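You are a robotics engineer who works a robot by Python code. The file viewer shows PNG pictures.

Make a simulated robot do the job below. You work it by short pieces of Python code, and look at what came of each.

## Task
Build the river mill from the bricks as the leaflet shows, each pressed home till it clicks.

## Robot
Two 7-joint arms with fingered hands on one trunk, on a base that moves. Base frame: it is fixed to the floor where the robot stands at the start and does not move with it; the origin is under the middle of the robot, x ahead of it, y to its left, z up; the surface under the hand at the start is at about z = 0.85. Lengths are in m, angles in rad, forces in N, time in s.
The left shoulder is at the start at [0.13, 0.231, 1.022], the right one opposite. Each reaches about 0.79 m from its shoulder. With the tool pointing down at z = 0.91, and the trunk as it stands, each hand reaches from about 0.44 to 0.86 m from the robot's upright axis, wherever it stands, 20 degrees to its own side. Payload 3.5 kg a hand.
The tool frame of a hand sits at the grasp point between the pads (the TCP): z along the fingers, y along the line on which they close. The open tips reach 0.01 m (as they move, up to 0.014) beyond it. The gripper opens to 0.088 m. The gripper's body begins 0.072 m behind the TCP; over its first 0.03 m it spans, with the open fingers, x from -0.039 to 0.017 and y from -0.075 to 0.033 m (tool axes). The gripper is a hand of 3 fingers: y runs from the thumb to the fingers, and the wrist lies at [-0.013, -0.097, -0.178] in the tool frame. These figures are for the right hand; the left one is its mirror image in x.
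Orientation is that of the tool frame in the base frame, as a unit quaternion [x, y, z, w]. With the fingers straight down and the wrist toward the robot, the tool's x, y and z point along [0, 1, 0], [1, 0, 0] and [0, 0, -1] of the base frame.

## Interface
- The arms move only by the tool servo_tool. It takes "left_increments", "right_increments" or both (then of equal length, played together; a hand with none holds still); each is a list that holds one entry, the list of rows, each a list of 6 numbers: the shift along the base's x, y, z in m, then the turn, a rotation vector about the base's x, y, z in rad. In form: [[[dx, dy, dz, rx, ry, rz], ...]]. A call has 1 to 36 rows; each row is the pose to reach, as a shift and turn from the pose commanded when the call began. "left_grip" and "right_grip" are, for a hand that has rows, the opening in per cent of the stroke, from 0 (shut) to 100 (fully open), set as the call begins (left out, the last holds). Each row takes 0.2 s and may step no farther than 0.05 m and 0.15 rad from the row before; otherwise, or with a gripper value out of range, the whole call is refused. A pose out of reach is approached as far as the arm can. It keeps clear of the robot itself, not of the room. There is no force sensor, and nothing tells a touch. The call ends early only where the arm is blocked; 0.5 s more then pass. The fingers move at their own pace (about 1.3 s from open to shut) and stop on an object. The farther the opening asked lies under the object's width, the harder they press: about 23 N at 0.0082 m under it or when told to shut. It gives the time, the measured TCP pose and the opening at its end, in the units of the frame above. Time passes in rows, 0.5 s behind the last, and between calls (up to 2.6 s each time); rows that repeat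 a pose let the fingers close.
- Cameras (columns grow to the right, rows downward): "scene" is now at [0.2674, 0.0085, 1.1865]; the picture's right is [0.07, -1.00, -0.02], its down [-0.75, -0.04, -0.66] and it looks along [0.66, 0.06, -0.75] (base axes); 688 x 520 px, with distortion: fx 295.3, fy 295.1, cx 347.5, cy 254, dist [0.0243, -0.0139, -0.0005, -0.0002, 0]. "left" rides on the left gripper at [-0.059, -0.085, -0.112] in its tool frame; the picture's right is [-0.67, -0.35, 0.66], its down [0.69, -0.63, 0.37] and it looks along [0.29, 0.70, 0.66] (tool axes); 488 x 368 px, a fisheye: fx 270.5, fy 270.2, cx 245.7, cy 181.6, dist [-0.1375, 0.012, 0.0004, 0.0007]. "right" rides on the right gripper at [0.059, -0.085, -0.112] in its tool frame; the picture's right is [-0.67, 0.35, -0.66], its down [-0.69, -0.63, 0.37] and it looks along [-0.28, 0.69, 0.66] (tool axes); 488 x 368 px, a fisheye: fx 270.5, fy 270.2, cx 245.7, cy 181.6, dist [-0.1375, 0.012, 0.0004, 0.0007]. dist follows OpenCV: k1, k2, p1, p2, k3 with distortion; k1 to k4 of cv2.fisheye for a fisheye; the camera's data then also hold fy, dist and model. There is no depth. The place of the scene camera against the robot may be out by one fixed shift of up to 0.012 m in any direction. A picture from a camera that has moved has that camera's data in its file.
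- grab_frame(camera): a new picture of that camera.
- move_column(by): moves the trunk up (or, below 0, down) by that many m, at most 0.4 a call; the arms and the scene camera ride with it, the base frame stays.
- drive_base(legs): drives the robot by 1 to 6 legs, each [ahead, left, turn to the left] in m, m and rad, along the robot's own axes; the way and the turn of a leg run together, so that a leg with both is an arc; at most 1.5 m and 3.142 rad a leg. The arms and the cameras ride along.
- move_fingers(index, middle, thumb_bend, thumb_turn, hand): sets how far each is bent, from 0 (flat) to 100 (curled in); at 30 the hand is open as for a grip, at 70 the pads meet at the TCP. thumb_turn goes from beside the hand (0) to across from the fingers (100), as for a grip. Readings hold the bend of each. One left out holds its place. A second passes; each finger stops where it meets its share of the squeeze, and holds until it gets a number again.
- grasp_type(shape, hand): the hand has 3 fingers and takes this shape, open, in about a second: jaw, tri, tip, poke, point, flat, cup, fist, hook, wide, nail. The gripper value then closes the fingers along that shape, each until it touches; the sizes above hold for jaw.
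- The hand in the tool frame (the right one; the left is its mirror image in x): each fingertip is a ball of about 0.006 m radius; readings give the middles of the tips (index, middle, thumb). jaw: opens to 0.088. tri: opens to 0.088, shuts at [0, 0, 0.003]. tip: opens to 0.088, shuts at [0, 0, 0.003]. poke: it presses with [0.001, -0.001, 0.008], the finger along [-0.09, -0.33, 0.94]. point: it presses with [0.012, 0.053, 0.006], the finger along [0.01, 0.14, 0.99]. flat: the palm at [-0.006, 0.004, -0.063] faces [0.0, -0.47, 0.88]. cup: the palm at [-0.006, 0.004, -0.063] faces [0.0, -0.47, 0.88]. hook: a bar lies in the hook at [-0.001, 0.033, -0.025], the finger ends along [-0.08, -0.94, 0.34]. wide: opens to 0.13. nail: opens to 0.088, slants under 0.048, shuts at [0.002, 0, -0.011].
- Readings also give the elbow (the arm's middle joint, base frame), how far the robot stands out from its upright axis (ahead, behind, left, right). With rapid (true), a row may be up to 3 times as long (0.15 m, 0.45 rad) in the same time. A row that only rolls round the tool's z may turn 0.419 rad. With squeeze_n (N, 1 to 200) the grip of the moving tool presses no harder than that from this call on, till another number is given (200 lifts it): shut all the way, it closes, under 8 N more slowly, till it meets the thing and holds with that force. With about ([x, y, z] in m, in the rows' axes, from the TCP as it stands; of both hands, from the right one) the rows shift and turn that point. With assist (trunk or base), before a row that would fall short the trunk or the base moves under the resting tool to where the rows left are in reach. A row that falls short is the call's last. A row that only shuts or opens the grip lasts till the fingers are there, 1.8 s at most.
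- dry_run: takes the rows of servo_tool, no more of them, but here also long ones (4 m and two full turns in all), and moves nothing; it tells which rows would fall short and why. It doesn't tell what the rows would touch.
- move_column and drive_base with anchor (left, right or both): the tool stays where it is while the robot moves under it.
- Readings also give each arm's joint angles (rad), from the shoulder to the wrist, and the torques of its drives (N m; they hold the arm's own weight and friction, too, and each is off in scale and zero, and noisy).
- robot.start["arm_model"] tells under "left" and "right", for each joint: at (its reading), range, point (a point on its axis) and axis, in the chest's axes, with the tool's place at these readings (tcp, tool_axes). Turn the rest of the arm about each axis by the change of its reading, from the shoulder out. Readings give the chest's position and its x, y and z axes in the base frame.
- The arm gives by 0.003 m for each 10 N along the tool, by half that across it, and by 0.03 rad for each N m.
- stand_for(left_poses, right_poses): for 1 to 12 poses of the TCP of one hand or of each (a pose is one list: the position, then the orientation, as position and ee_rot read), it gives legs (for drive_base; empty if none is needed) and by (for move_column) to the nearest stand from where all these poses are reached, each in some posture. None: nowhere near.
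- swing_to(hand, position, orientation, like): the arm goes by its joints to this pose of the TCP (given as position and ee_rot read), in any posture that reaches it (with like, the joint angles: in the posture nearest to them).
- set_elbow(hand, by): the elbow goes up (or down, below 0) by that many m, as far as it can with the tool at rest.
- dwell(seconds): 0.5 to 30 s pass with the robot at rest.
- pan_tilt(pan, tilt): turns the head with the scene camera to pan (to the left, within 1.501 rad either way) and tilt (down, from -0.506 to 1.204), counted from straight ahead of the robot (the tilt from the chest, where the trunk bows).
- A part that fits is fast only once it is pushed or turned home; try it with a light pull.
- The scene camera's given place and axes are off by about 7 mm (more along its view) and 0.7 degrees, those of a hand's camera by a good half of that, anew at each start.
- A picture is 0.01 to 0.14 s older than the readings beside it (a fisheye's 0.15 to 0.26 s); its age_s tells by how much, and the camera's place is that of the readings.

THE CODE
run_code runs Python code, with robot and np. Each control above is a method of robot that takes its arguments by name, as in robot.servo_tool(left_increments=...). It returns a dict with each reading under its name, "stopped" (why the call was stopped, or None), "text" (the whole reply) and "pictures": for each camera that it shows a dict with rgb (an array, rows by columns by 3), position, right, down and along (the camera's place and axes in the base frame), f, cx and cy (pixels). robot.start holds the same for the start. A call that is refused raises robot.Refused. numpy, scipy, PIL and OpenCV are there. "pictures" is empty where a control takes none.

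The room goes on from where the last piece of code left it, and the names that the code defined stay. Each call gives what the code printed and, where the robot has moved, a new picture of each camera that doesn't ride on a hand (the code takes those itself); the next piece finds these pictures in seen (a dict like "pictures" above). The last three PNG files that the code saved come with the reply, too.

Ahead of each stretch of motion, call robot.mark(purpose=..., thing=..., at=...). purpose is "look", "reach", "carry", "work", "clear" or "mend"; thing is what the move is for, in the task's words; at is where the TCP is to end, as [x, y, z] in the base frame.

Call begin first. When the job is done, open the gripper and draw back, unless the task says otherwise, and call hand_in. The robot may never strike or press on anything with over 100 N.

Request:
begin()

```text
The code runs in /workdir/runs/start0.
t: 0.0
left_position: [0.5033, 0.2772, 1.1823]
left_ee_rot: [0.707, 0.707, -0.001, 0.0]
left_finger_gap: 0.0877
left_shape: jaw
left_bend: [30.0, 30.0, 30.0, 97.0]
left_fingertips: [[-0.0055, 0.0492, 0.0026], [0.0089, 0.0498, 0.0027], [-0.0002, -0.0503, 0.001]]
left_joint angles: [2.293, 1.471, -0.963, 1.672, 2.527, -2.354, 1.632]
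left_joint torques: [8.14, -1.15, 3.97, -1.74, -0.2, 0.07, 0.03]
left_elbow: [0.2756, 0.4526, 1.1593]
right_position: [0.4451, -0.1144, 1.1287]
right_ee_rot: [0.707, 0.707, -0.001, 0.0]
right_finger_gap: 0.0875
right_shape: jaw
right_bend: [30.0, 30.0, 30.0, 97.0]
right_fingertips: [[0.0048, 0.05, 0.0012], [-0.0089, 0.0493, 0.0028], [-0.0003, -0.0504, 0.0009]]
right_joint angles: [2.545, 1.236, -1.223, 2.0, -2.107, 2.143, -2.534]
right_joint torques: [9.94, 0.19, 5.71, -3.36, -0.41, -0.16, 0.01]
right_elbow: [0.301, -0.3961, 1.2096]
trunk travel left (down, up): [-0.1, 0.355]
robot x, y, heading: [-0.0021, 0.0015, -0.0]
stands out: [0.567, 0.241, 0.527, 0.458]
chest position: [0.0725, 0.0003, 1.0128]
chest axes: [[0.9449, -0.0001, -0.3274], [0.0, 1.0, -0.0004], [0.3274, 0.0004, 0.9449]]
head pan, tilt: [0.075, 0.511]
at 0 s; pictures: scene
```

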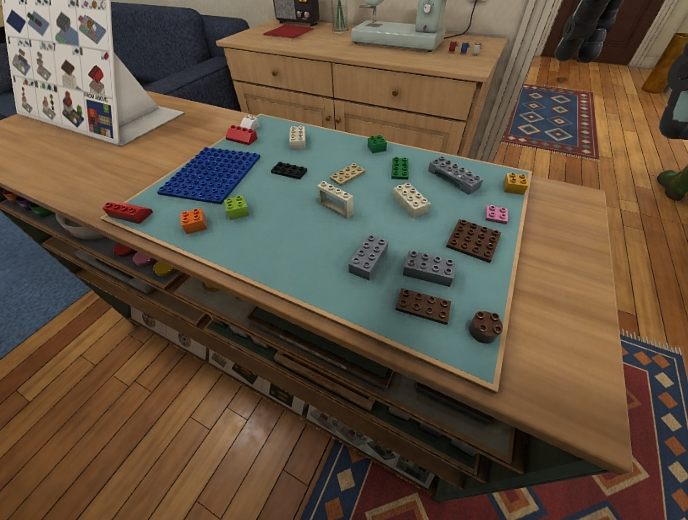

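```python
import cv2, json, os
from PIL import Image
print(os.getcwd())
s=robot.start
print(s.keys())
for k,v in s.items():
    if k not in('pictures','text'): print(k,v)
p=s['pictures']['scene']
print({k:v for k,v in p.items() if k!='rgb'})
Image.fromarray(p['rgb']).resize((688*2,520*2),Image.LANCZOS).save('a.png')
Image.fromarray(p['rgb'][0:160,0:200]).resize((1200,960),Image.LANCZOS).save('b.png')
```

```text
/workdir/runs/start0
dict_keys(['stopped', 'text', 't', 'left_position', 'left_ee_rot', 'left_finger_gap', 'left_shape', 'left_bend', 'left_fingertips', 'left_joint angles', 'left_joint torques', 'left_elbow', 'right_position', 'right_ee_rot', 'right_finger_gap', 'right_shape', 'right_bend', 'right_fingertips', 'right_joint angles', 'right_joint torques', 'right_elbow', 'trunk travel left (down, up)', 'robot x, y, heading', 'stands out', 'chest position', 'chest axes', 'head pan, tilt', 'pictures', 'arm_model'])
stopped None
t 0.0
left_position [0.5033, 0.2772, 1.1823]
left_ee_rot [0.707, 0.707, -0.001, 0.0]
left_finger_gap 0.0877
left_shape jaw
left_bend [30.0, 30.0, 30.0, 97.0]
left_fingertips [[-0.0055, 0.0492, 0.0026], [0.0089, 0.0498, 0.0027], [-0.0002, -0.0503, 0.001]]
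left_joint angles [2.293, 1.471, -0.963, 1.672, 2.527, -2.354, 1.632]
left_joint torques [8.14, -1.15, 3.97, -1.74, -0.2, 0.07, 0.03]
left_elbow [0.2756, 0.4526, 1.1593]
right_position [0.4451, -0.1144, 1.1287]
right_ee_rot [0.707, 0.707, -0.001, 0.0]
right_finger_gap 0.0875
right_shape jaw
right_bend [30.0, 30.0, 30.0, 97.0]
right_fingertips [[0.0048, 0.05, 0.0012], [-0.0089, 0.0493, 0.0028], [-0.0003, -0.0504, 0.0009]]
right_joint angles [2.545, 1.236, -1.223, 2.0, -2.107, 2.143, -2.534]
right_joint torques [9.94, 0.19, 5.71, -3.36, -0.41, -0.16, 0.01]
right_elbow [0.301, -0.3961, 1.2096]
trunk travel left (down, up) [-0.1, 0.355]
robot x, y, heading [-0.0021, 0.0015, -0.0]
stands out [0.567, 0.241, 0.527, 0.458]
chest position [0.0725, 0.0003, 1.0128]
chest axes [[0.9449, -0.0001, -0.3274], [0.0, 1.0, -0.0004], [0.3274, 0.0004, 0.9449]]
head pan, tilt [0.075, 0.511]
arm_model {'left': {'at': [2.29301, 1.47201, -0.96342, 1.67237, 2.52724, -2.35358, 1.63241], 'range': [[-1.15192, 2.96706], [-0.40143, 2.56563], [-2.56563, 2.56563], [0.03491, 2.51327], [-2.86234, 2.86234], [-2.86234, 2.86234], [-3.00197, 3.00197]], 'point': [[0.037, 0.1726, -0.0035], [0.0518, 0.2302, 0.0282], [0.0779, 0.3029, 0.0751], [0.1443, 0.4557, 0.2074], [0.1675, 0.417, 0.292], [0.198, 0.2891, 0.4352], [0.2438, 0.2891, 0.4047]], 'axis': [[0.0013, -0.9552, -0.2959], [-0.664, -0.2221, 0.714], [-0.2892, -0.8043, -0.5191], [0.9388, -0.1322, -0.3182], [-0.157, 0.6578, -0.7366], [-0.8959, 0.0525, -0.4412], [-0.8317, -0.0004, 0.5552]], 'slides': [False, False, False, False, False, False, False], 'tcp': [0.3482, 0.2765, 0.2993], 'tool_axes': [[-0.0008, 1.0, -0.0004], [0.9439, 0.0009, 0.3301], [0.3301, -0.0001, -0.9439]]}, 'right': {'at': [2.54452, 1.23604, -1.22278, 1.99962, -2.10731, 2.14239, -2.53422], 'range':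 [[-1.15192, 2.96706], [-0.40143, 2.56563], [-2.56563, 2.56563], [0.03491, 2.51327], [-2.86234, 2.86234], [-2.86234, 2.86234], [-3.00197, 3.00197]], 'point': [[0.037, -0.1734, -0.0036], [0.0481, -0.23, 0.0311], [0.0779, -0.2865, 0.0951], [0.1517, -0.3958, 0.262], [0.1612, -0.3147, 0.3125], [0.1594, -0.1274, 0.3644], [0.2052, -0.1274, 0.3338]], 'axis': [[-0.0011, -0.9554, 0.2952], [0.8291, -0.1659, -0.5339], [0.3307, -0.6245, 0.7076], [-0.9332, -0.1043, 0.344], [-0.0093, 0.9636, 0.2672], [0.1409, 0.7113, -0.6886], [0.8315, 0.0006, -0.5556]], 'slides': [False, False, False, False, False, False, False], 'tcp': [0.3095, -0.1146, 0.2285], 'tool_axes': [[-0.0006, 1.0, 0.0003], [0.9441, 0.0005, 0.3297], [0.3297, 0.0005, -0.9441]]}}
{'position': array([0.2674, 0.0085, 1.1865]), 'right': array([ 0.0705, -0.9972, -0.024 ]), 'down': array([-0.7466, -0.0368, -0.6642]), 'along': array([ 0.6615,  0.0648, -0.7471]), 'f': 295.3, 'cx': 347.5, 'cy': 254.0, 'fy': 295.1, 'dist': array([ 0.0243, -0.0139, -0.0005, -0.0002,  0.    ]), 'model': 'radial', 'age_s': 0.117}
at 0 s; pictures: a.png, b.png
```

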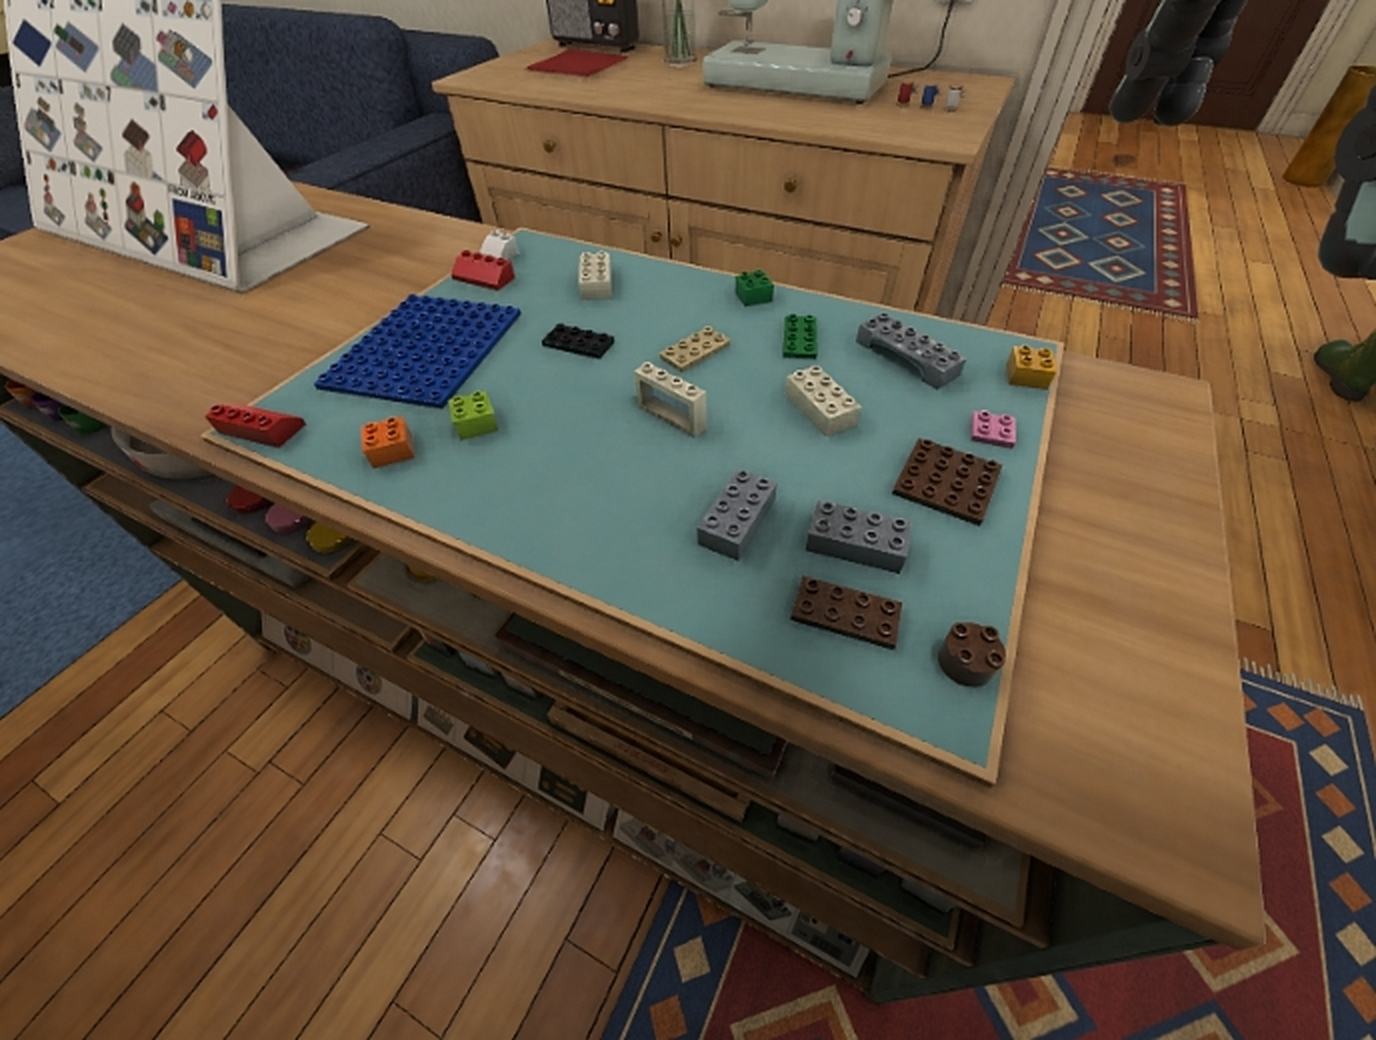

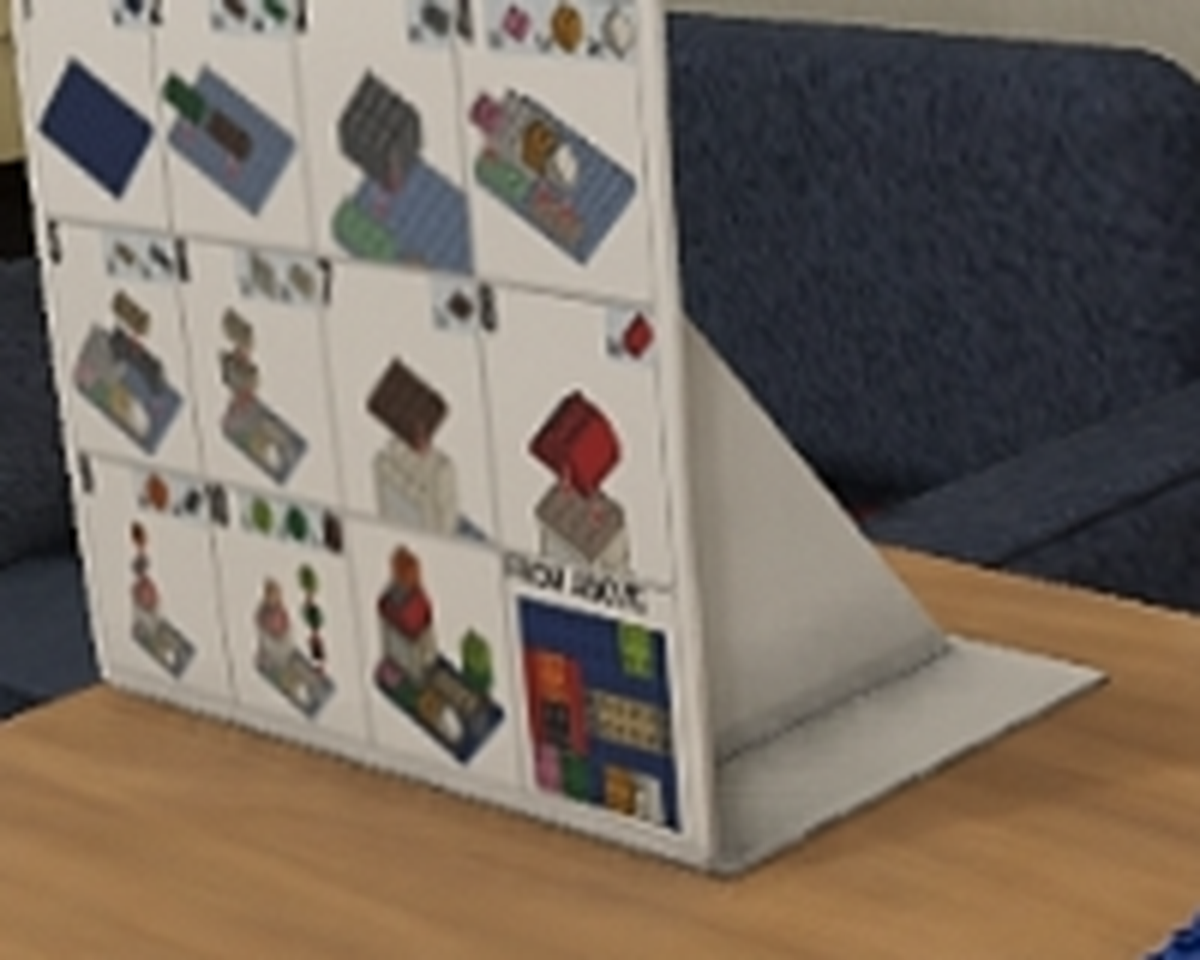

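```python
from scipy.spatial.transform import Rotation as Rot
def cam_R(p): return np.stack([p['right'],p['down'],p['along']],1)
def Kof(p): return np.array([[p['f'],0,p['cx']],[0,p.get('fy',p['f']),p['cy']],[0,0,1.]])
def rays(p,uv):
    uv=np.array(uv,float).reshape(-1,1,2)
    if p['model']=='radial': n=cv2.undistortPoints(uv,Kof(p),np.array(p['dist']))
    else: n=cv2.fisheye.undistortPoints(uv,Kof(p),np.array(p['dist'])[:4])
    n=n.reshape(-1,2); d=np.c_[n,np.ones(len(n))]@cam_R(p).T
    return d/np.linalg.norm(d,axis=1,keepdims=True)
def hit(p,uv,z):
    d=rays(p,uv); o=np.array(p['position']); t=(z-o[2])/d[:,2]
    return o+d*t[:,None]
def proj(p,P):
    P=np.array(P,float).reshape(-1,3); c=(P-np.array(p['position']))@cam_R(p)
    if p['model']=='radial':
        uv,_=cv2.projectPoints(c.reshape(-1,1,3),np.zeros(3),np.zeros(3),Kof(p),np.array(p['dist']))
    else:
        uv,_=cv2.fisheye.projectPoints(c.reshape(-1,1,3),np.zeros(3),np.zeros(3),Kof(p),np.array(p['dist'])[:4])
    return uv.reshape(-1,2)
np.set_printoptions(precision=4,suppress=True,linewidth=160)
p0=robot.start['pictures']['scene']
pts={'mat NL':(101,218),'mat NR':(498,391),'mat FR':(532,171),'mat FL':(260,114),'table NR':(632,472),'table FR':(606,190),'table left near':(0,186),
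'plate1':(158,193),'plate2':(222,202),'plate3':(260,155),'plate4':(205,148),'leaf R':(120,146),'leaf L':(18,114)}
for k,v in pts.items(): print(k,hit(p0,v,0.85))
for c in ['left','right']:
    r=robot.grab_frame(camera=c); print(r['pictures'][c].keys()); Image.fromarray(r['pictures'][c]['rgb']).resize((976,736),Image.LANCZOS).save(c+'.png')
    print({k:v for k,v in r['pictures'][c].items() if k!='rgb'})
```

```text
mat NL [[0.6277 0.4726 0.85  ]]
mat NR [[ 0.3789 -0.1357  0.85  ]]
mat FR [[ 0.8002 -0.3082  0.85  ]]
mat FL [[1.0492 0.3044 0.85  ]]
table NR [[ 0.3154 -0.2371  0.85  ]]
table FR [[ 0.7421 -0.4172  0.85  ]]
table left near [[0.7117 0.7424 0.85  ]]
plate1 [[0.702  0.4076 0.85  ]]
plate2 [[0.6809 0.2758 0.85  ]]
plate3 [[0.8452 0.2494 0.85  ]]
plate4 [[0.8702 0.3832 0.85  ]]
leaf R [[0.872  0.5856 0.85  ]]
leaf L [[1.0381 0.9872 0.85  ]]
dict_keys(['position', 'right', 'down', 'along', 'f', 'cx', 'cy', 'fy', 'dist', 'model', 'age_s', 'rgb'])
{'position': array([0.4177, 0.2183, 1.2964]), 'right': array([-0.3486, -0.6696, -0.6559]), 'down': array([-0.6297,  0.6856, -0.3652]), 'along': array([ 0.6943,  0.2857, -0.6605]), 'f': 270.5, 'cx': 245.7, 'cy': 181.6, 'fy': 270.2, 'dist': array([-0.1375,  0.012 ,  0.0004,  0.0007]), 'model': 'fisheye', 'age_s': 0.213}
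dict_keys(['position', 'right', 'down', 'along', 'f', 'cx', 'cy', 'fy', 'dist', 'model', 'age_s', 'rgb'])
{'position': array([ 0.3581, -0.0553,  1.2411]), 'right': array([ 0.3497, -0.6693,  0.6556]), 'down': array([-0.6302, -0.6858, -0.364 ]), 'along': array([ 0.6933, -0.2858, -0.6616]), 'f': 270.5, 'cx': 245.7, 'cy': 181.6, 'fy': 270.2, 'dist': array([-0.1375,  0.012 ,  0.0004,  0.0007]), 'model': 'fisheye', 'age_s': 0.192}
at 0 s; pictures: left.png, right.png
```

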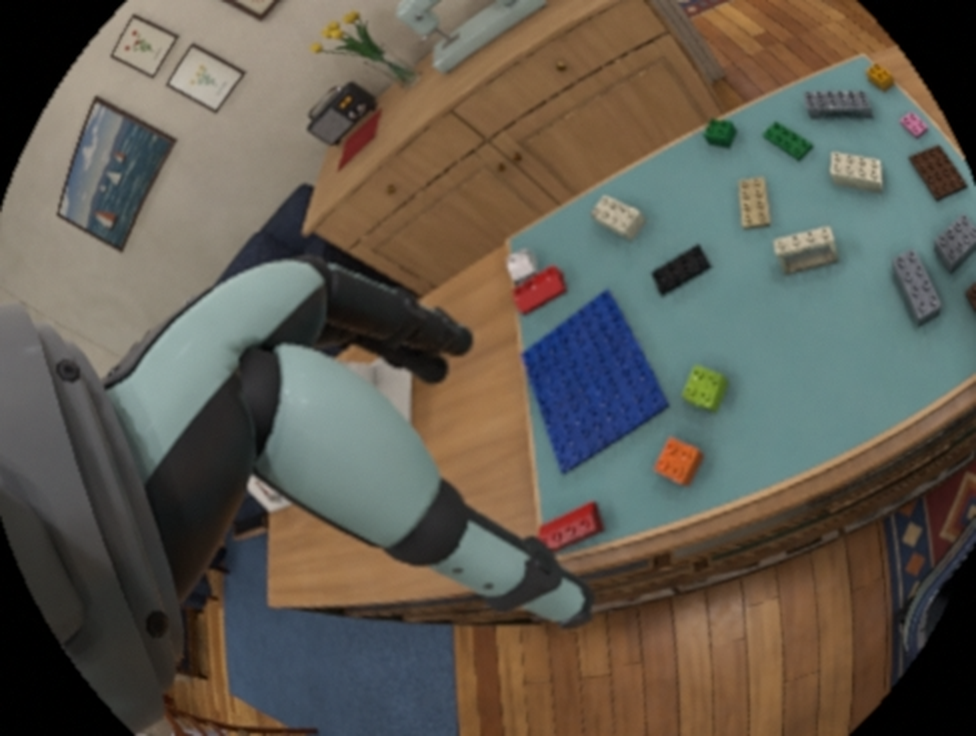

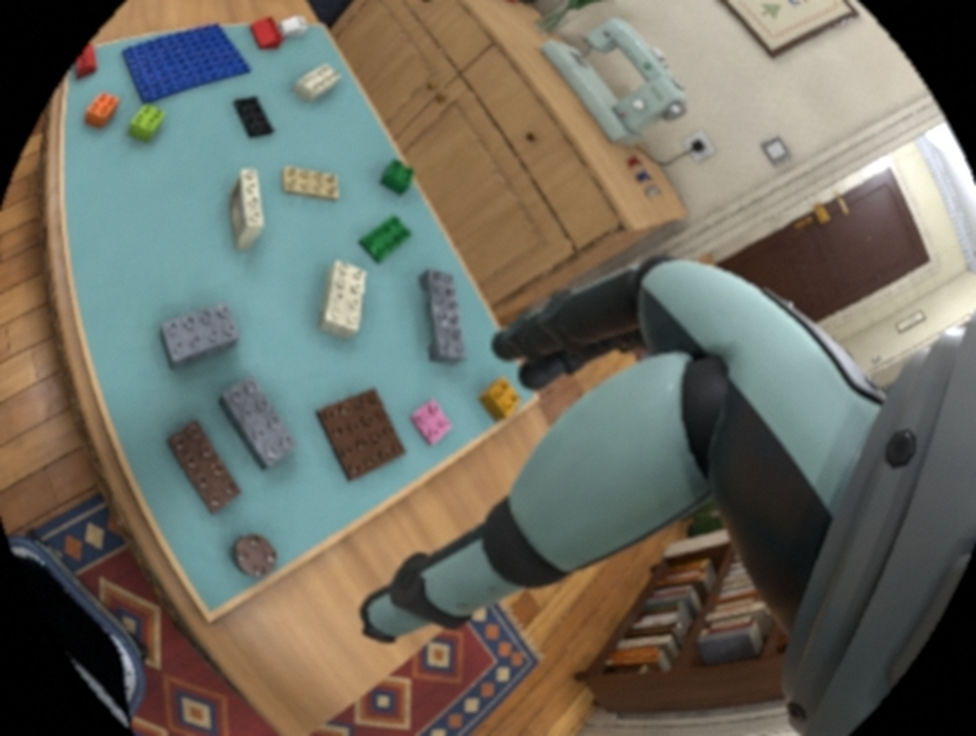

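```python
robot.mark(purpose="look", thing="leaflet", at=[0.5033,0.2772,1.1823])
r=robot.pan_tilt(pan=0.85,tilt=0.2)
print(r['text'])
LOG=[]
def keep(r,tag=''):
    for c,p in r['pictures'].items():
        LOG.append(dict(cam=c,p=p,r={k:v for k,v in r.items() if k not in('pictures','text')},tag=tag))
    return len(LOG)-1
keep(robot.start,'start')
r=robot.grab_frame(camera='scene'); keep(r,'leaf0')
p=r['pictures']['scene']
Image.fromarray(p['rgb']).resize((688*2,520*2),Image.LANCZOS).save('a.png')
print(r.keys())
```

```text
t: 1.5
left_position: [0.5033, 0.277, 1.1821]
left_ee_rot: [0.707, 0.707, -0.001, 0.0]
left_finger_gap: 0.0877
left_shape: jaw
left_bend: [30.0, 30.0, 30.0, 97.0]
left_fingertips: [[-0.0055, 0.0492, 0.0026], [0.0089, 0.0498, 0.0027], [-0.0002, -0.0503, 0.001]]
left_joint angles: [2.293, 1.471, -0.965, 1.672, 2.529, -2.354, 1.634]
left_joint torques: [8.25, -1.21, 4.03, -1.67, -0.2, 0.08, 0.04]
left_elbow: [0.2767, 0.4559, 1.1603]
right_position: [0.4454, -0.114, 1.1284]
right_ee_rot: [0.707, 0.707, -0.001, 0.0]
right_finger_gap: 0.0875
right_shape: jaw
right_bend: [30.0, 30.0, 30.0, 97.0]
right_fingertips: [[0.0048, 0.05, 0.0012], [-0.0089, 0.0493, 0.0028], [-0.0003, -0.0504, 0.0009]]
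right_joint angles: [2.545, 1.234, -1.223, 1.998, -2.107, 2.142, -2.534]
right_joint torques: [10.11, 0.33, 5.12, -3.4, -0.38, -0.19, 0.01]
right_elbow: [0.301, -0.3961, 1.2096]
trunk travel left (down, up): [-0.1, 0.355]
robot x, y, heading: [-0.0021, 0.0015, -0.0]
stands out: [0.567, 0.241, 0.527, 0.458]
chest position: [0.0725, 0.0003, 1.0128]
chest axes: [[0.9449, -0.0001, -0.3274], [0.0, 1.0, -0.0004], [0.3274, 0.0004, 0.9449]]
head pan, tilt: [0.85, 0.201]
dict_keys(['stopped', 'text', 'taken', 'pictures'])
at 2 s; pictures: scene, a.png
```

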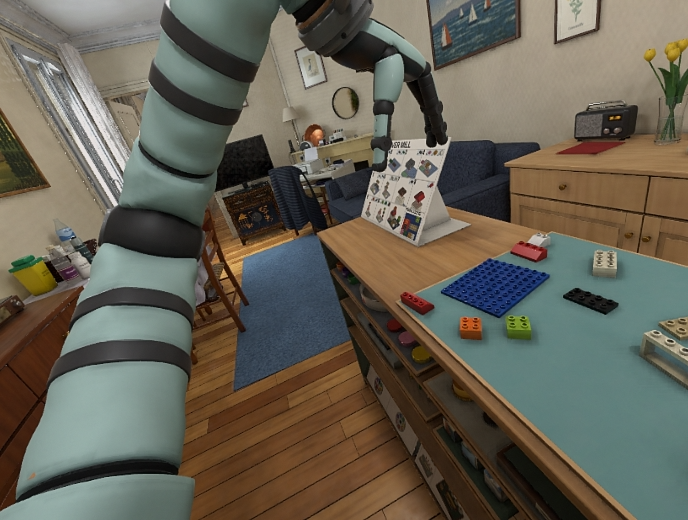

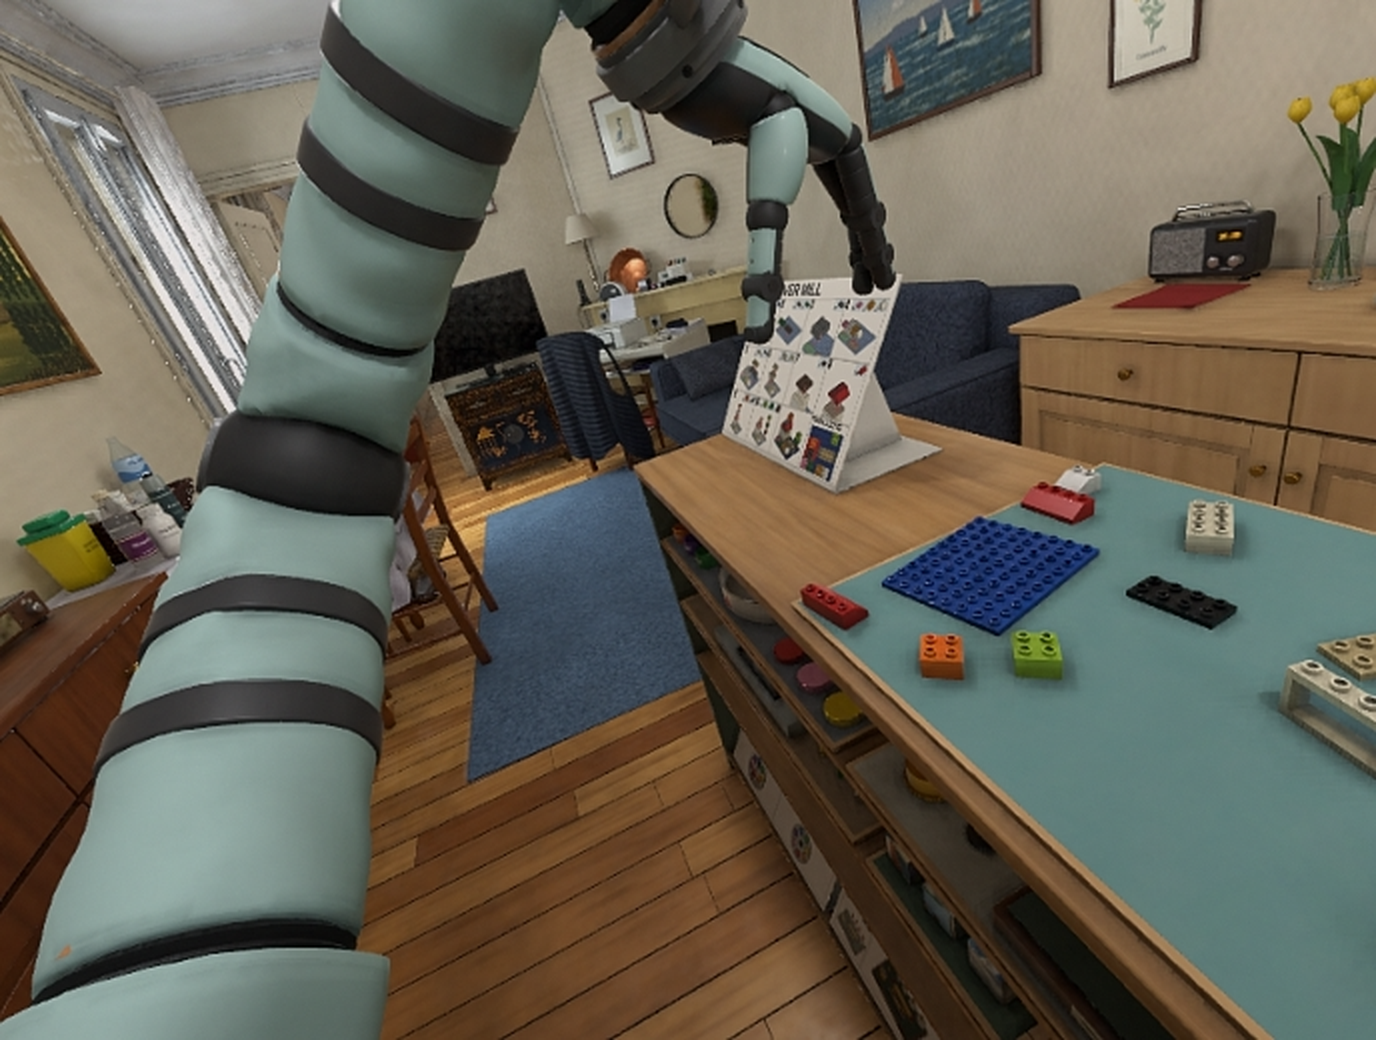

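```python
TH=np.radians(-22.2)
U=np.array([np.cos(TH),np.sin(TH),0]); V=np.array([-np.sin(TH),np.cos(TH),0])
def uv_(P): P=np.array(P).reshape(-1,3); return np.c_[P@U,P@V,P[:,2]]
p=LOG[-1]['p']
print({k:v for k,v in p.items() if k!='rgb'})
for k,v,z in [('chair leg',(244,331),0),('chair leg2',(247,304),0),('chair leg3',(195,363),0),('rug',(234,390),0),('cab foot',(367,385),0),('leafR',(418,246),.85),('leafL',(361,218),.85),('tableL',(318,234),.85),('sideboard',(85,288),.8)]:
    print(k,uv_(hit(p,v,z)))
# leaflet top-right: intersect with plane v=0.872
d=rays(p,[(451,137)])[0]; o=p['position']; t=(0.872-o@V)/(d@V); print(uv_(o+t*d))
print(uv_(robot.start['left_position']),uv_(robot.start['right_position']))
```

```text
{'position': array([0.2471, 0.0853, 1.2302]), 'right': array([ 0.71  , -0.6599, -0.2457]), 'down': array([-0.445 , -0.1501, -0.8828]), 'along': array([ 0.5458,  0.7362, -0.4003]), 'f': 295.3, 'cx': 347.5, 'cy': 254.0, 'fy': 295.1, 'dist': array([ 0.0243, -0.0139, -0.0005, -0.0002,  0.    ]), 'model': 'radial', 'age_s': 0.107}
chair leg [[-0.2143  2.2699  0.    ]]
chair leg2 [[-0.1741  2.6855  0.    ]]
chair leg3 [[-0.5601  2.1276  0.    ]]
rug [[-0.291   1.6919  0.    ]]
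cab foot [[0.3943 1.2844 0.    ]]
leafR [[0.5925 0.8842 0.85  ]]
leafL [[0.5868 1.3104 0.85  ]]
tableL [[0.3899 1.3069 0.85  ]]
sideboard [[-0.7246  1.913   0.8   ]]
[[0.7339 0.872  1.1216]]
[[0.3613 0.4468 1.1823]] [[0.4553 0.0623 1.1287]]
at 2 s; pictures: none, as the robot has not moved
```

```python
STATE={}
def upd(r):
    for k,v in r.items():
        if k not in('pictures','text'): STATE[k]=v
    return r
upd(robot.start)
def leg_to(x,y,h):
    x0,y0,h0=STATE['robot x, y, heading']
    c,s=np.cos(h0),np.sin(h0); d=np.array([[c,s],[-s,c]])@np.array([x-x0,y-y0]); th=h-h0
    if abs(th)<1e-6: return [float(d[0]),float(d[1]),0.]
    Vm=np.array([[np.sin(th),-(1-np.cos(th))],[1-np.cos(th),np.sin(th)]])/th
    a=np.linalg.solve(Vm,d); return [float(a[0]),float(a[1]),float(th)]
def grab(cam,tag=''):
    r=robot.grab_frame(camera=cam); p=r['pictures'][cam]
    LOG.append(dict(cam=cam,p=p,r=dict(STATE),tag=tag,taken=r.get('taken'))); return p
def grabN(cam,n=6,tag=''):
    ps=[robot.grab_frame(camera=cam)['pictures'][cam] for i in range(n)]
    p=dict(ps[-1]); p['avg']=np.mean([q['rgb'].astype(np.float32) for q in ps],0); p['rgb']=np.clip(p['avg']+.5,0,255).astype(np.uint8)
    LOG.append(dict(cam=cam,p=p,r=dict(STATE),tag=tag)); return p
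g=0.07*U+1.07*V
leg=leg_to(g[0],g[1],TH); print(leg)
robot.mark(purpose="look", thing="leaflet", at=[float(x) for x in (g+0.503*U+0.277*V+[0,0,1.182])])
r=upd(robot.drive_base(legs=[leg])); print(r['stopped'],r['robot x, y, heading'],r['stands out'])
r=upd(robot.pan_tilt(pan=0.05,tilt=0.27)); print(r['text'])
p=grabN('scene',6,'leaf1')
Image.fromarray(p['rgb']).resize((688*2,520*2),Image.LANCZOS).save('a.png')
```

```text
[0.278779070561819, 1.0419444443789827, -0.38746309394274114]
None [0.4782, 0.9538, -0.394] [0.567, 0.241, 0.525, 0.459]
t: 8.7
left_position: [1.0516, 1.013, 1.179]
left_ee_rot: [0.833, 0.553, -0.001, 0.0]
left_finger_gap: 0.0877
left_shape: jaw
left_bend: [30.0, 30.0, 30.0, 97.0]
left_fingertips: [[-0.0055, 0.0492, 0.0026], [0.0089, 0.0498, 0.0027], [-0.0002, -0.0503, 0.001]]
left_joint angles: [2.3, 1.47, -0.967, 1.665, 2.532, -2.36, 1.635]
left_joint torques: [8.11, -1.1, 3.99, -1.55, -0.19, 0.07, 0.02]
left_elbow: [0.9132, 1.2647, 1.1654]
right_position: [0.8468, 0.6763, 1.1268]
right_ee_rot: [0.832, 0.554, -0.001, -0.001]
right_finger_gap: 0.0876
right_shape: jaw
right_bend: [30.0, 30.0, 30.0, 97.0]
right_fingertips: [[0.0048, 0.05, 0.0012], [-0.0089, 0.0493, 0.0028], [-0.0003, -0.0504, 0.0009]]
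right_joint angles: [2.55, 1.234, -1.225, 1.991, -2.107, 2.147, -2.541]
right_joint torques: [9.82, 0.15, 5.25, -3.43, -0.36, -0.2, 0.0]
right_elbow: [0.6031, 0.474, 1.2125]
trunk travel left (down, up): [-0.1, 0.355]
robot x, y, heading: [0.478, 0.9536, -0.394]
stands out: [0.567, 0.241, 0.526, 0.458]
chest position: [0.5471, 0.924, 1.0089]
chest axes: [[0.8715, -0.365, -0.3275], [0.3862, 0.9224, -0.0005], [0.3023, -0.126, 0.9449]]
head pan, tilt: [0.049, 0.271]
at 9 s; pictures: scene, a.png
```

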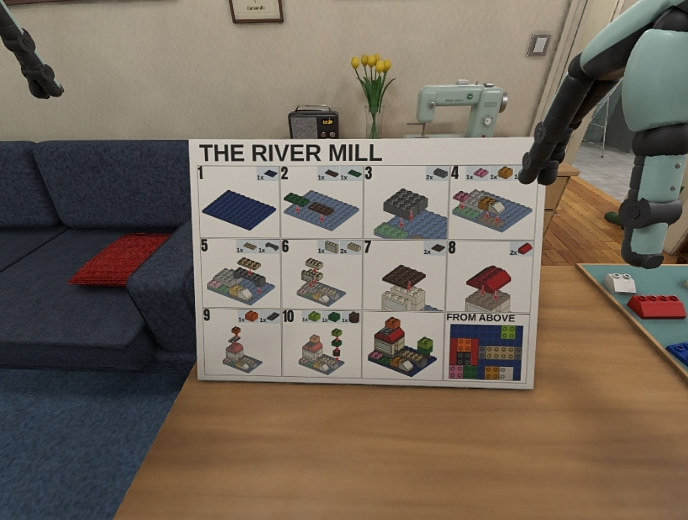

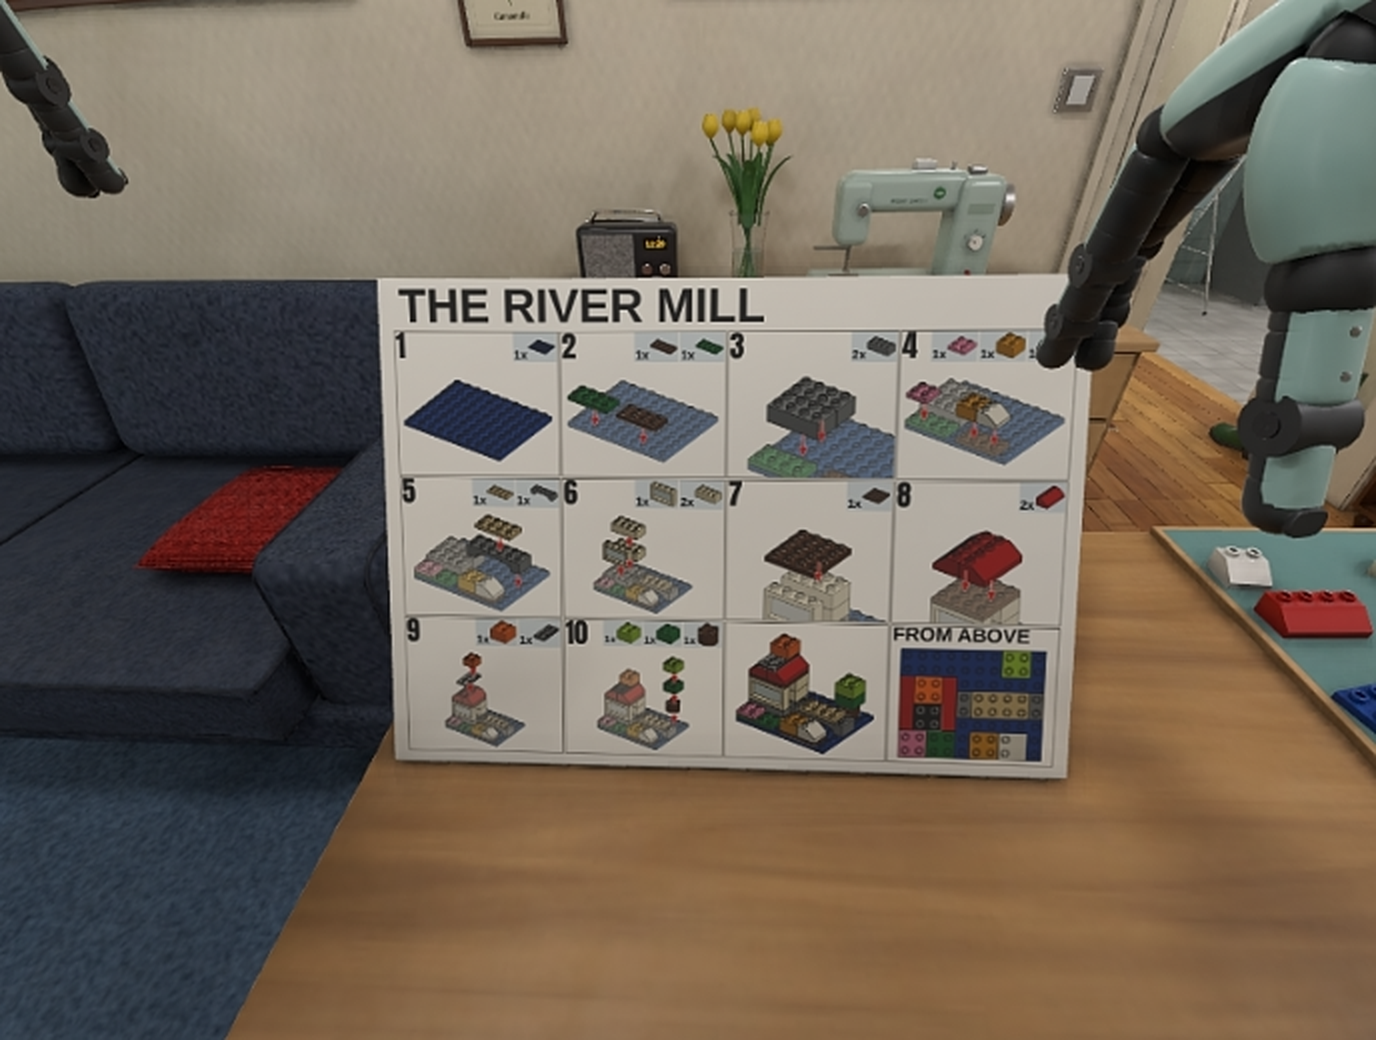

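```python
def crop(p,x0,y0,x1,y1,s,name=None,gamma=1.0):
    im=p.get('avg',p['rgb'].astype(np.float32))[y0:y1,x0:x1]
    im=cv2.resize(im,None,fx=s,fy=s,interpolation=cv2.INTER_LANCZOS4)
    im=255*(np.clip(im,0,255)/255)**gamma
    im=np.clip(im,0,255).astype(np.uint8)
    if name: Image.fromarray(im).save(name)
    return im
pl1=p
crop(p,195,160,365,312,8,'a.png',.75);crop(p,360,160,540,312,8,'b.png',.75);crop(p,360,305,535,390,8,'c.png',.75)
```

```text
at 9 s; pictures: a.png, b.png, c.png
```

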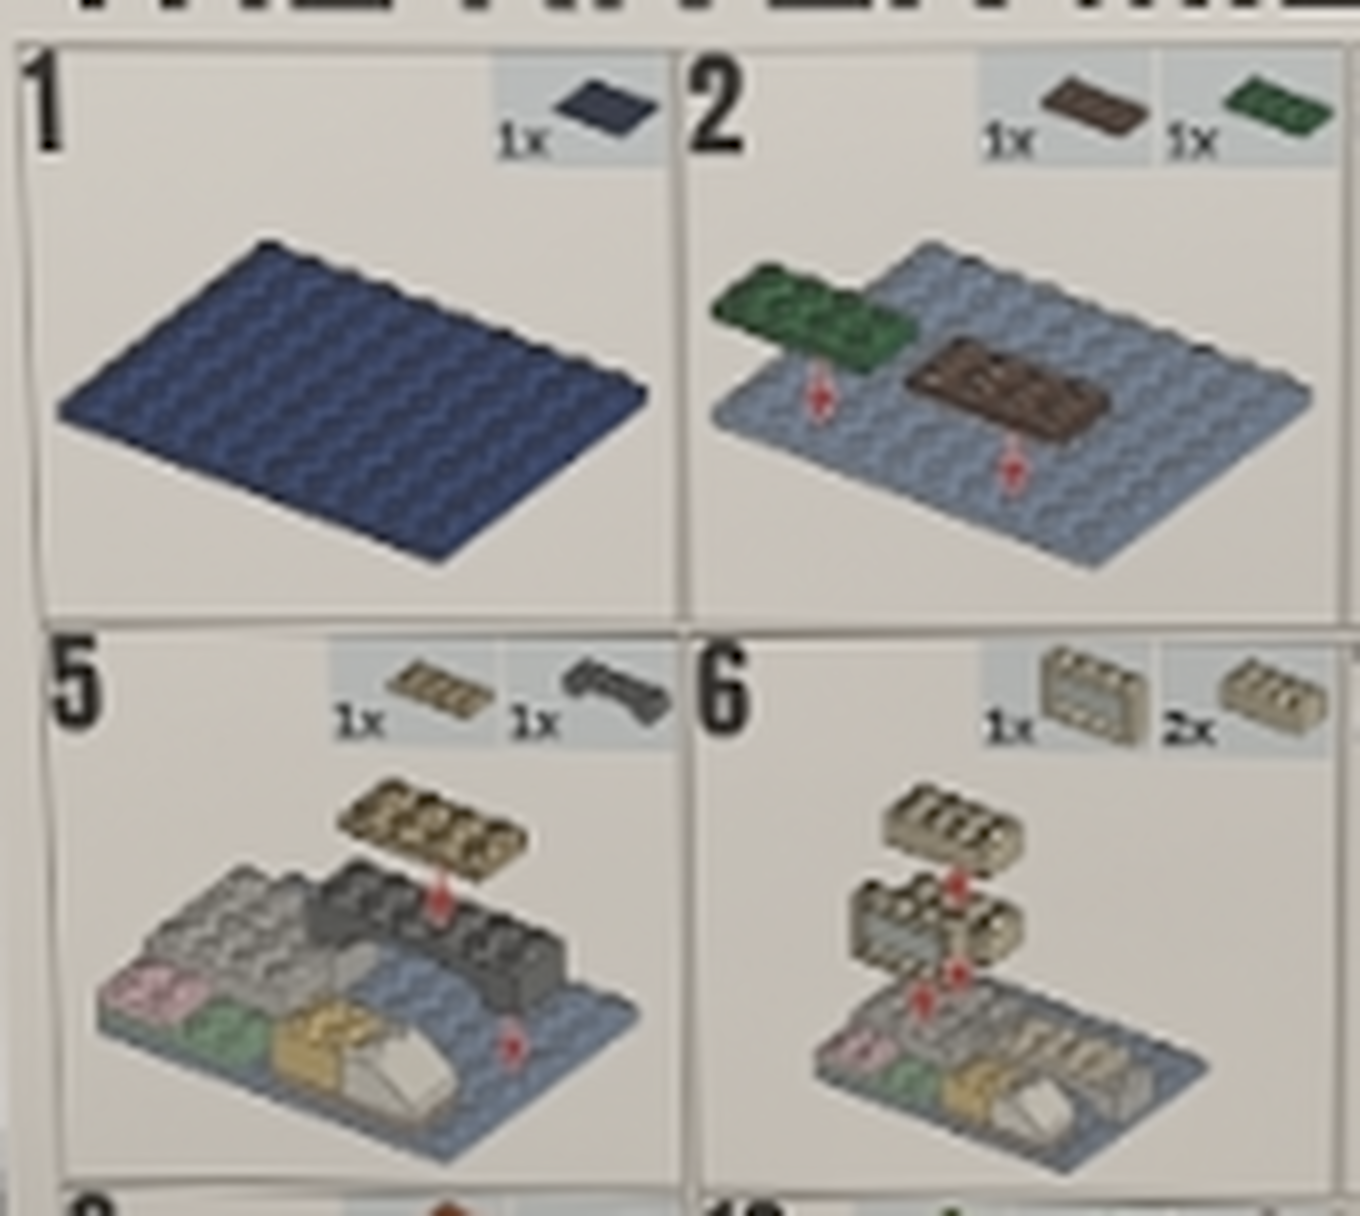

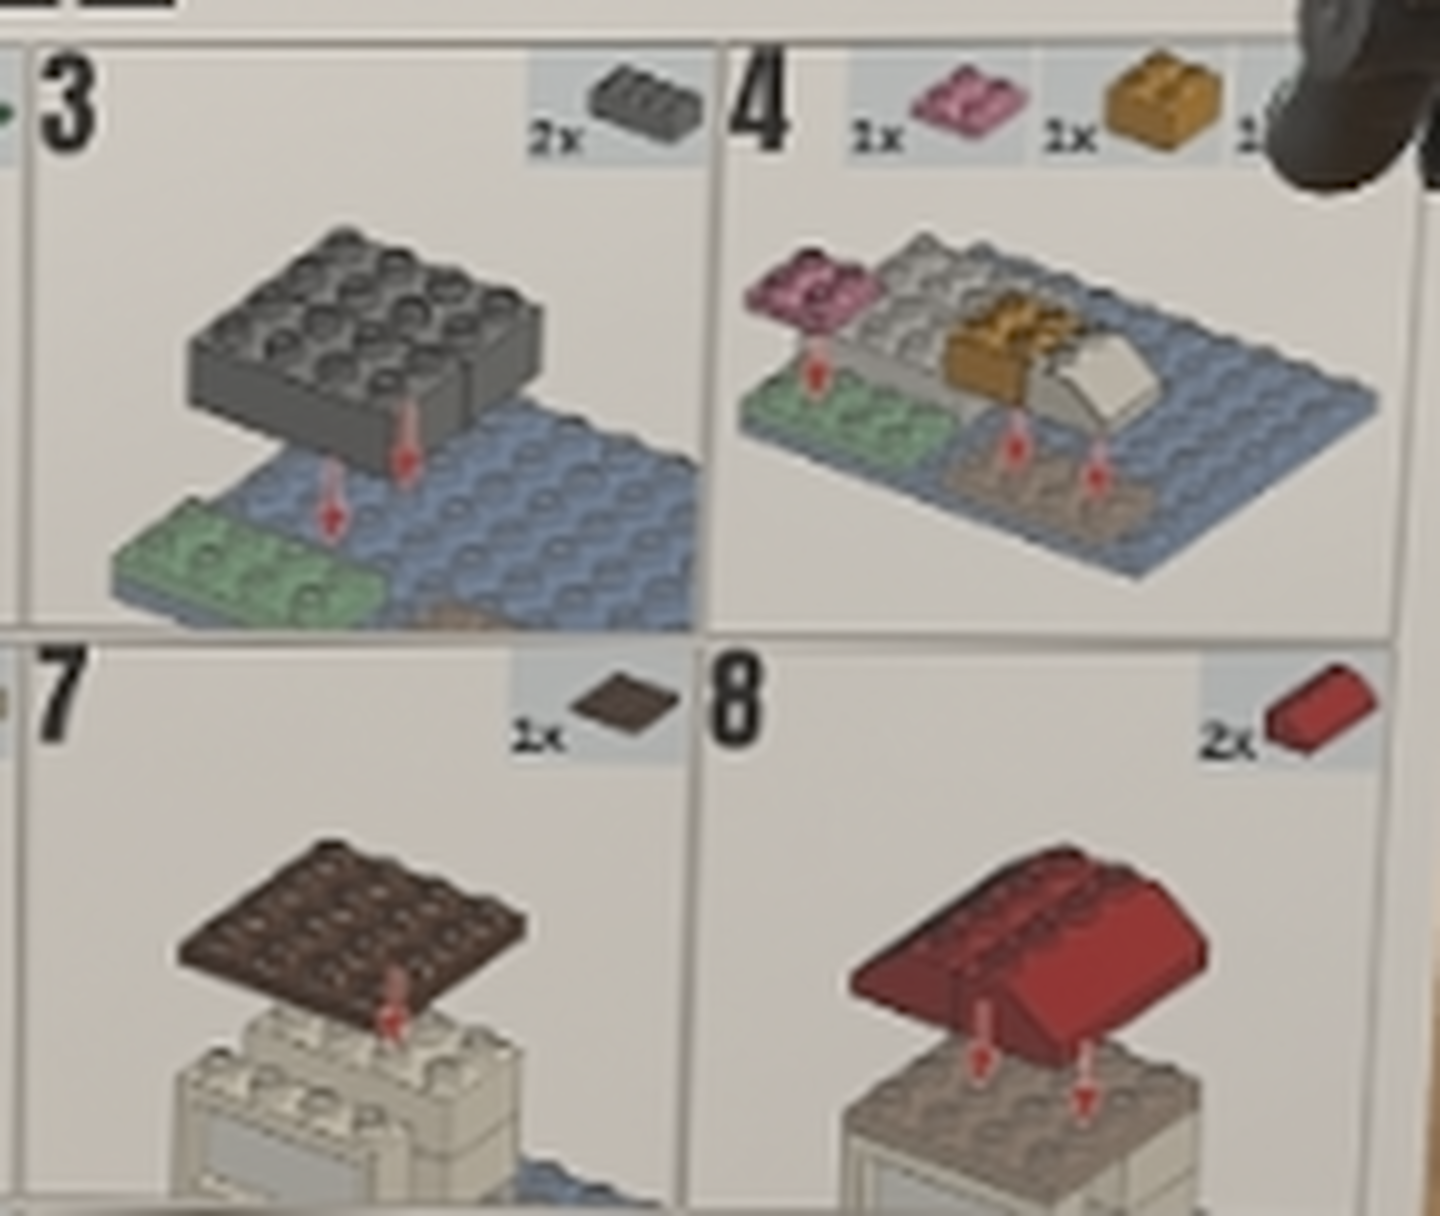

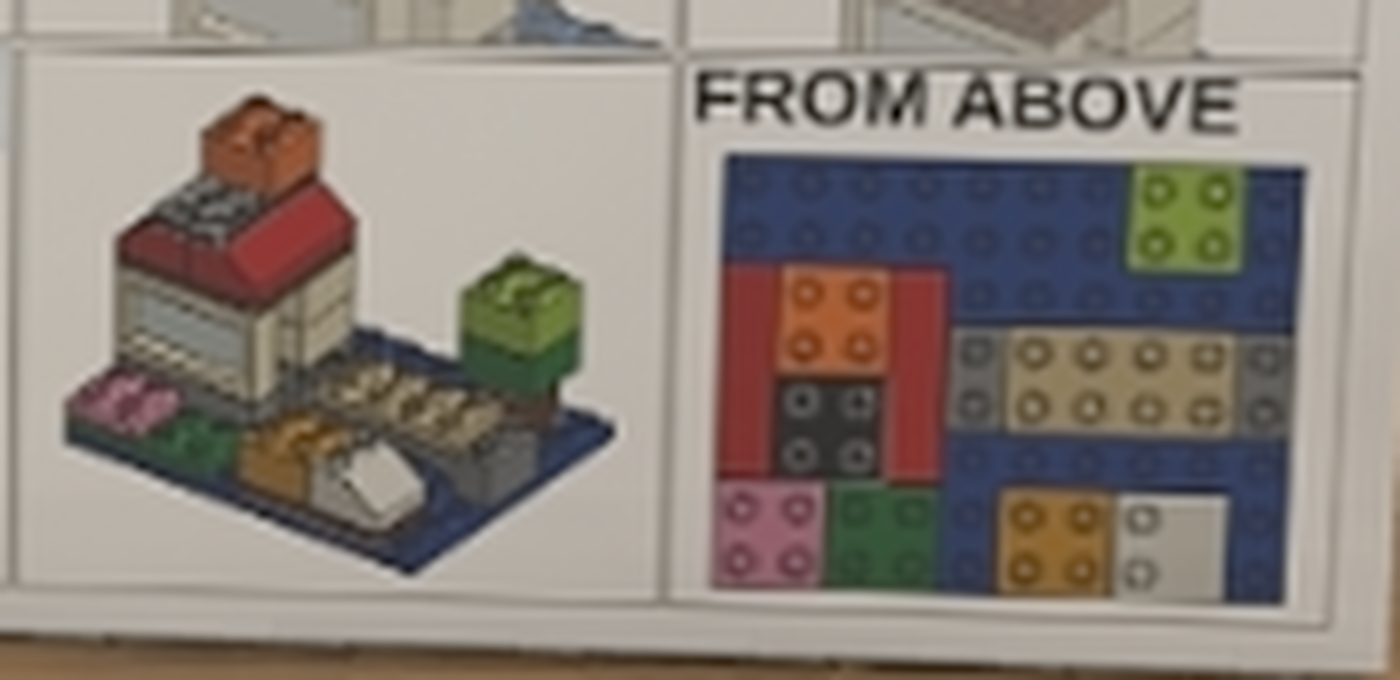

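```python
crop(pl1,195,305,365,385,9,'a.png',.75)
pr=grabN('right',6,'leaf1'); crop(pr,0,0,488,368,3,'b.png',.8)
crop(pl1,280,238,450,312,9,'c.png',.75)
```

```text
at 9 s; pictures: a.png, b.png, c.png
```

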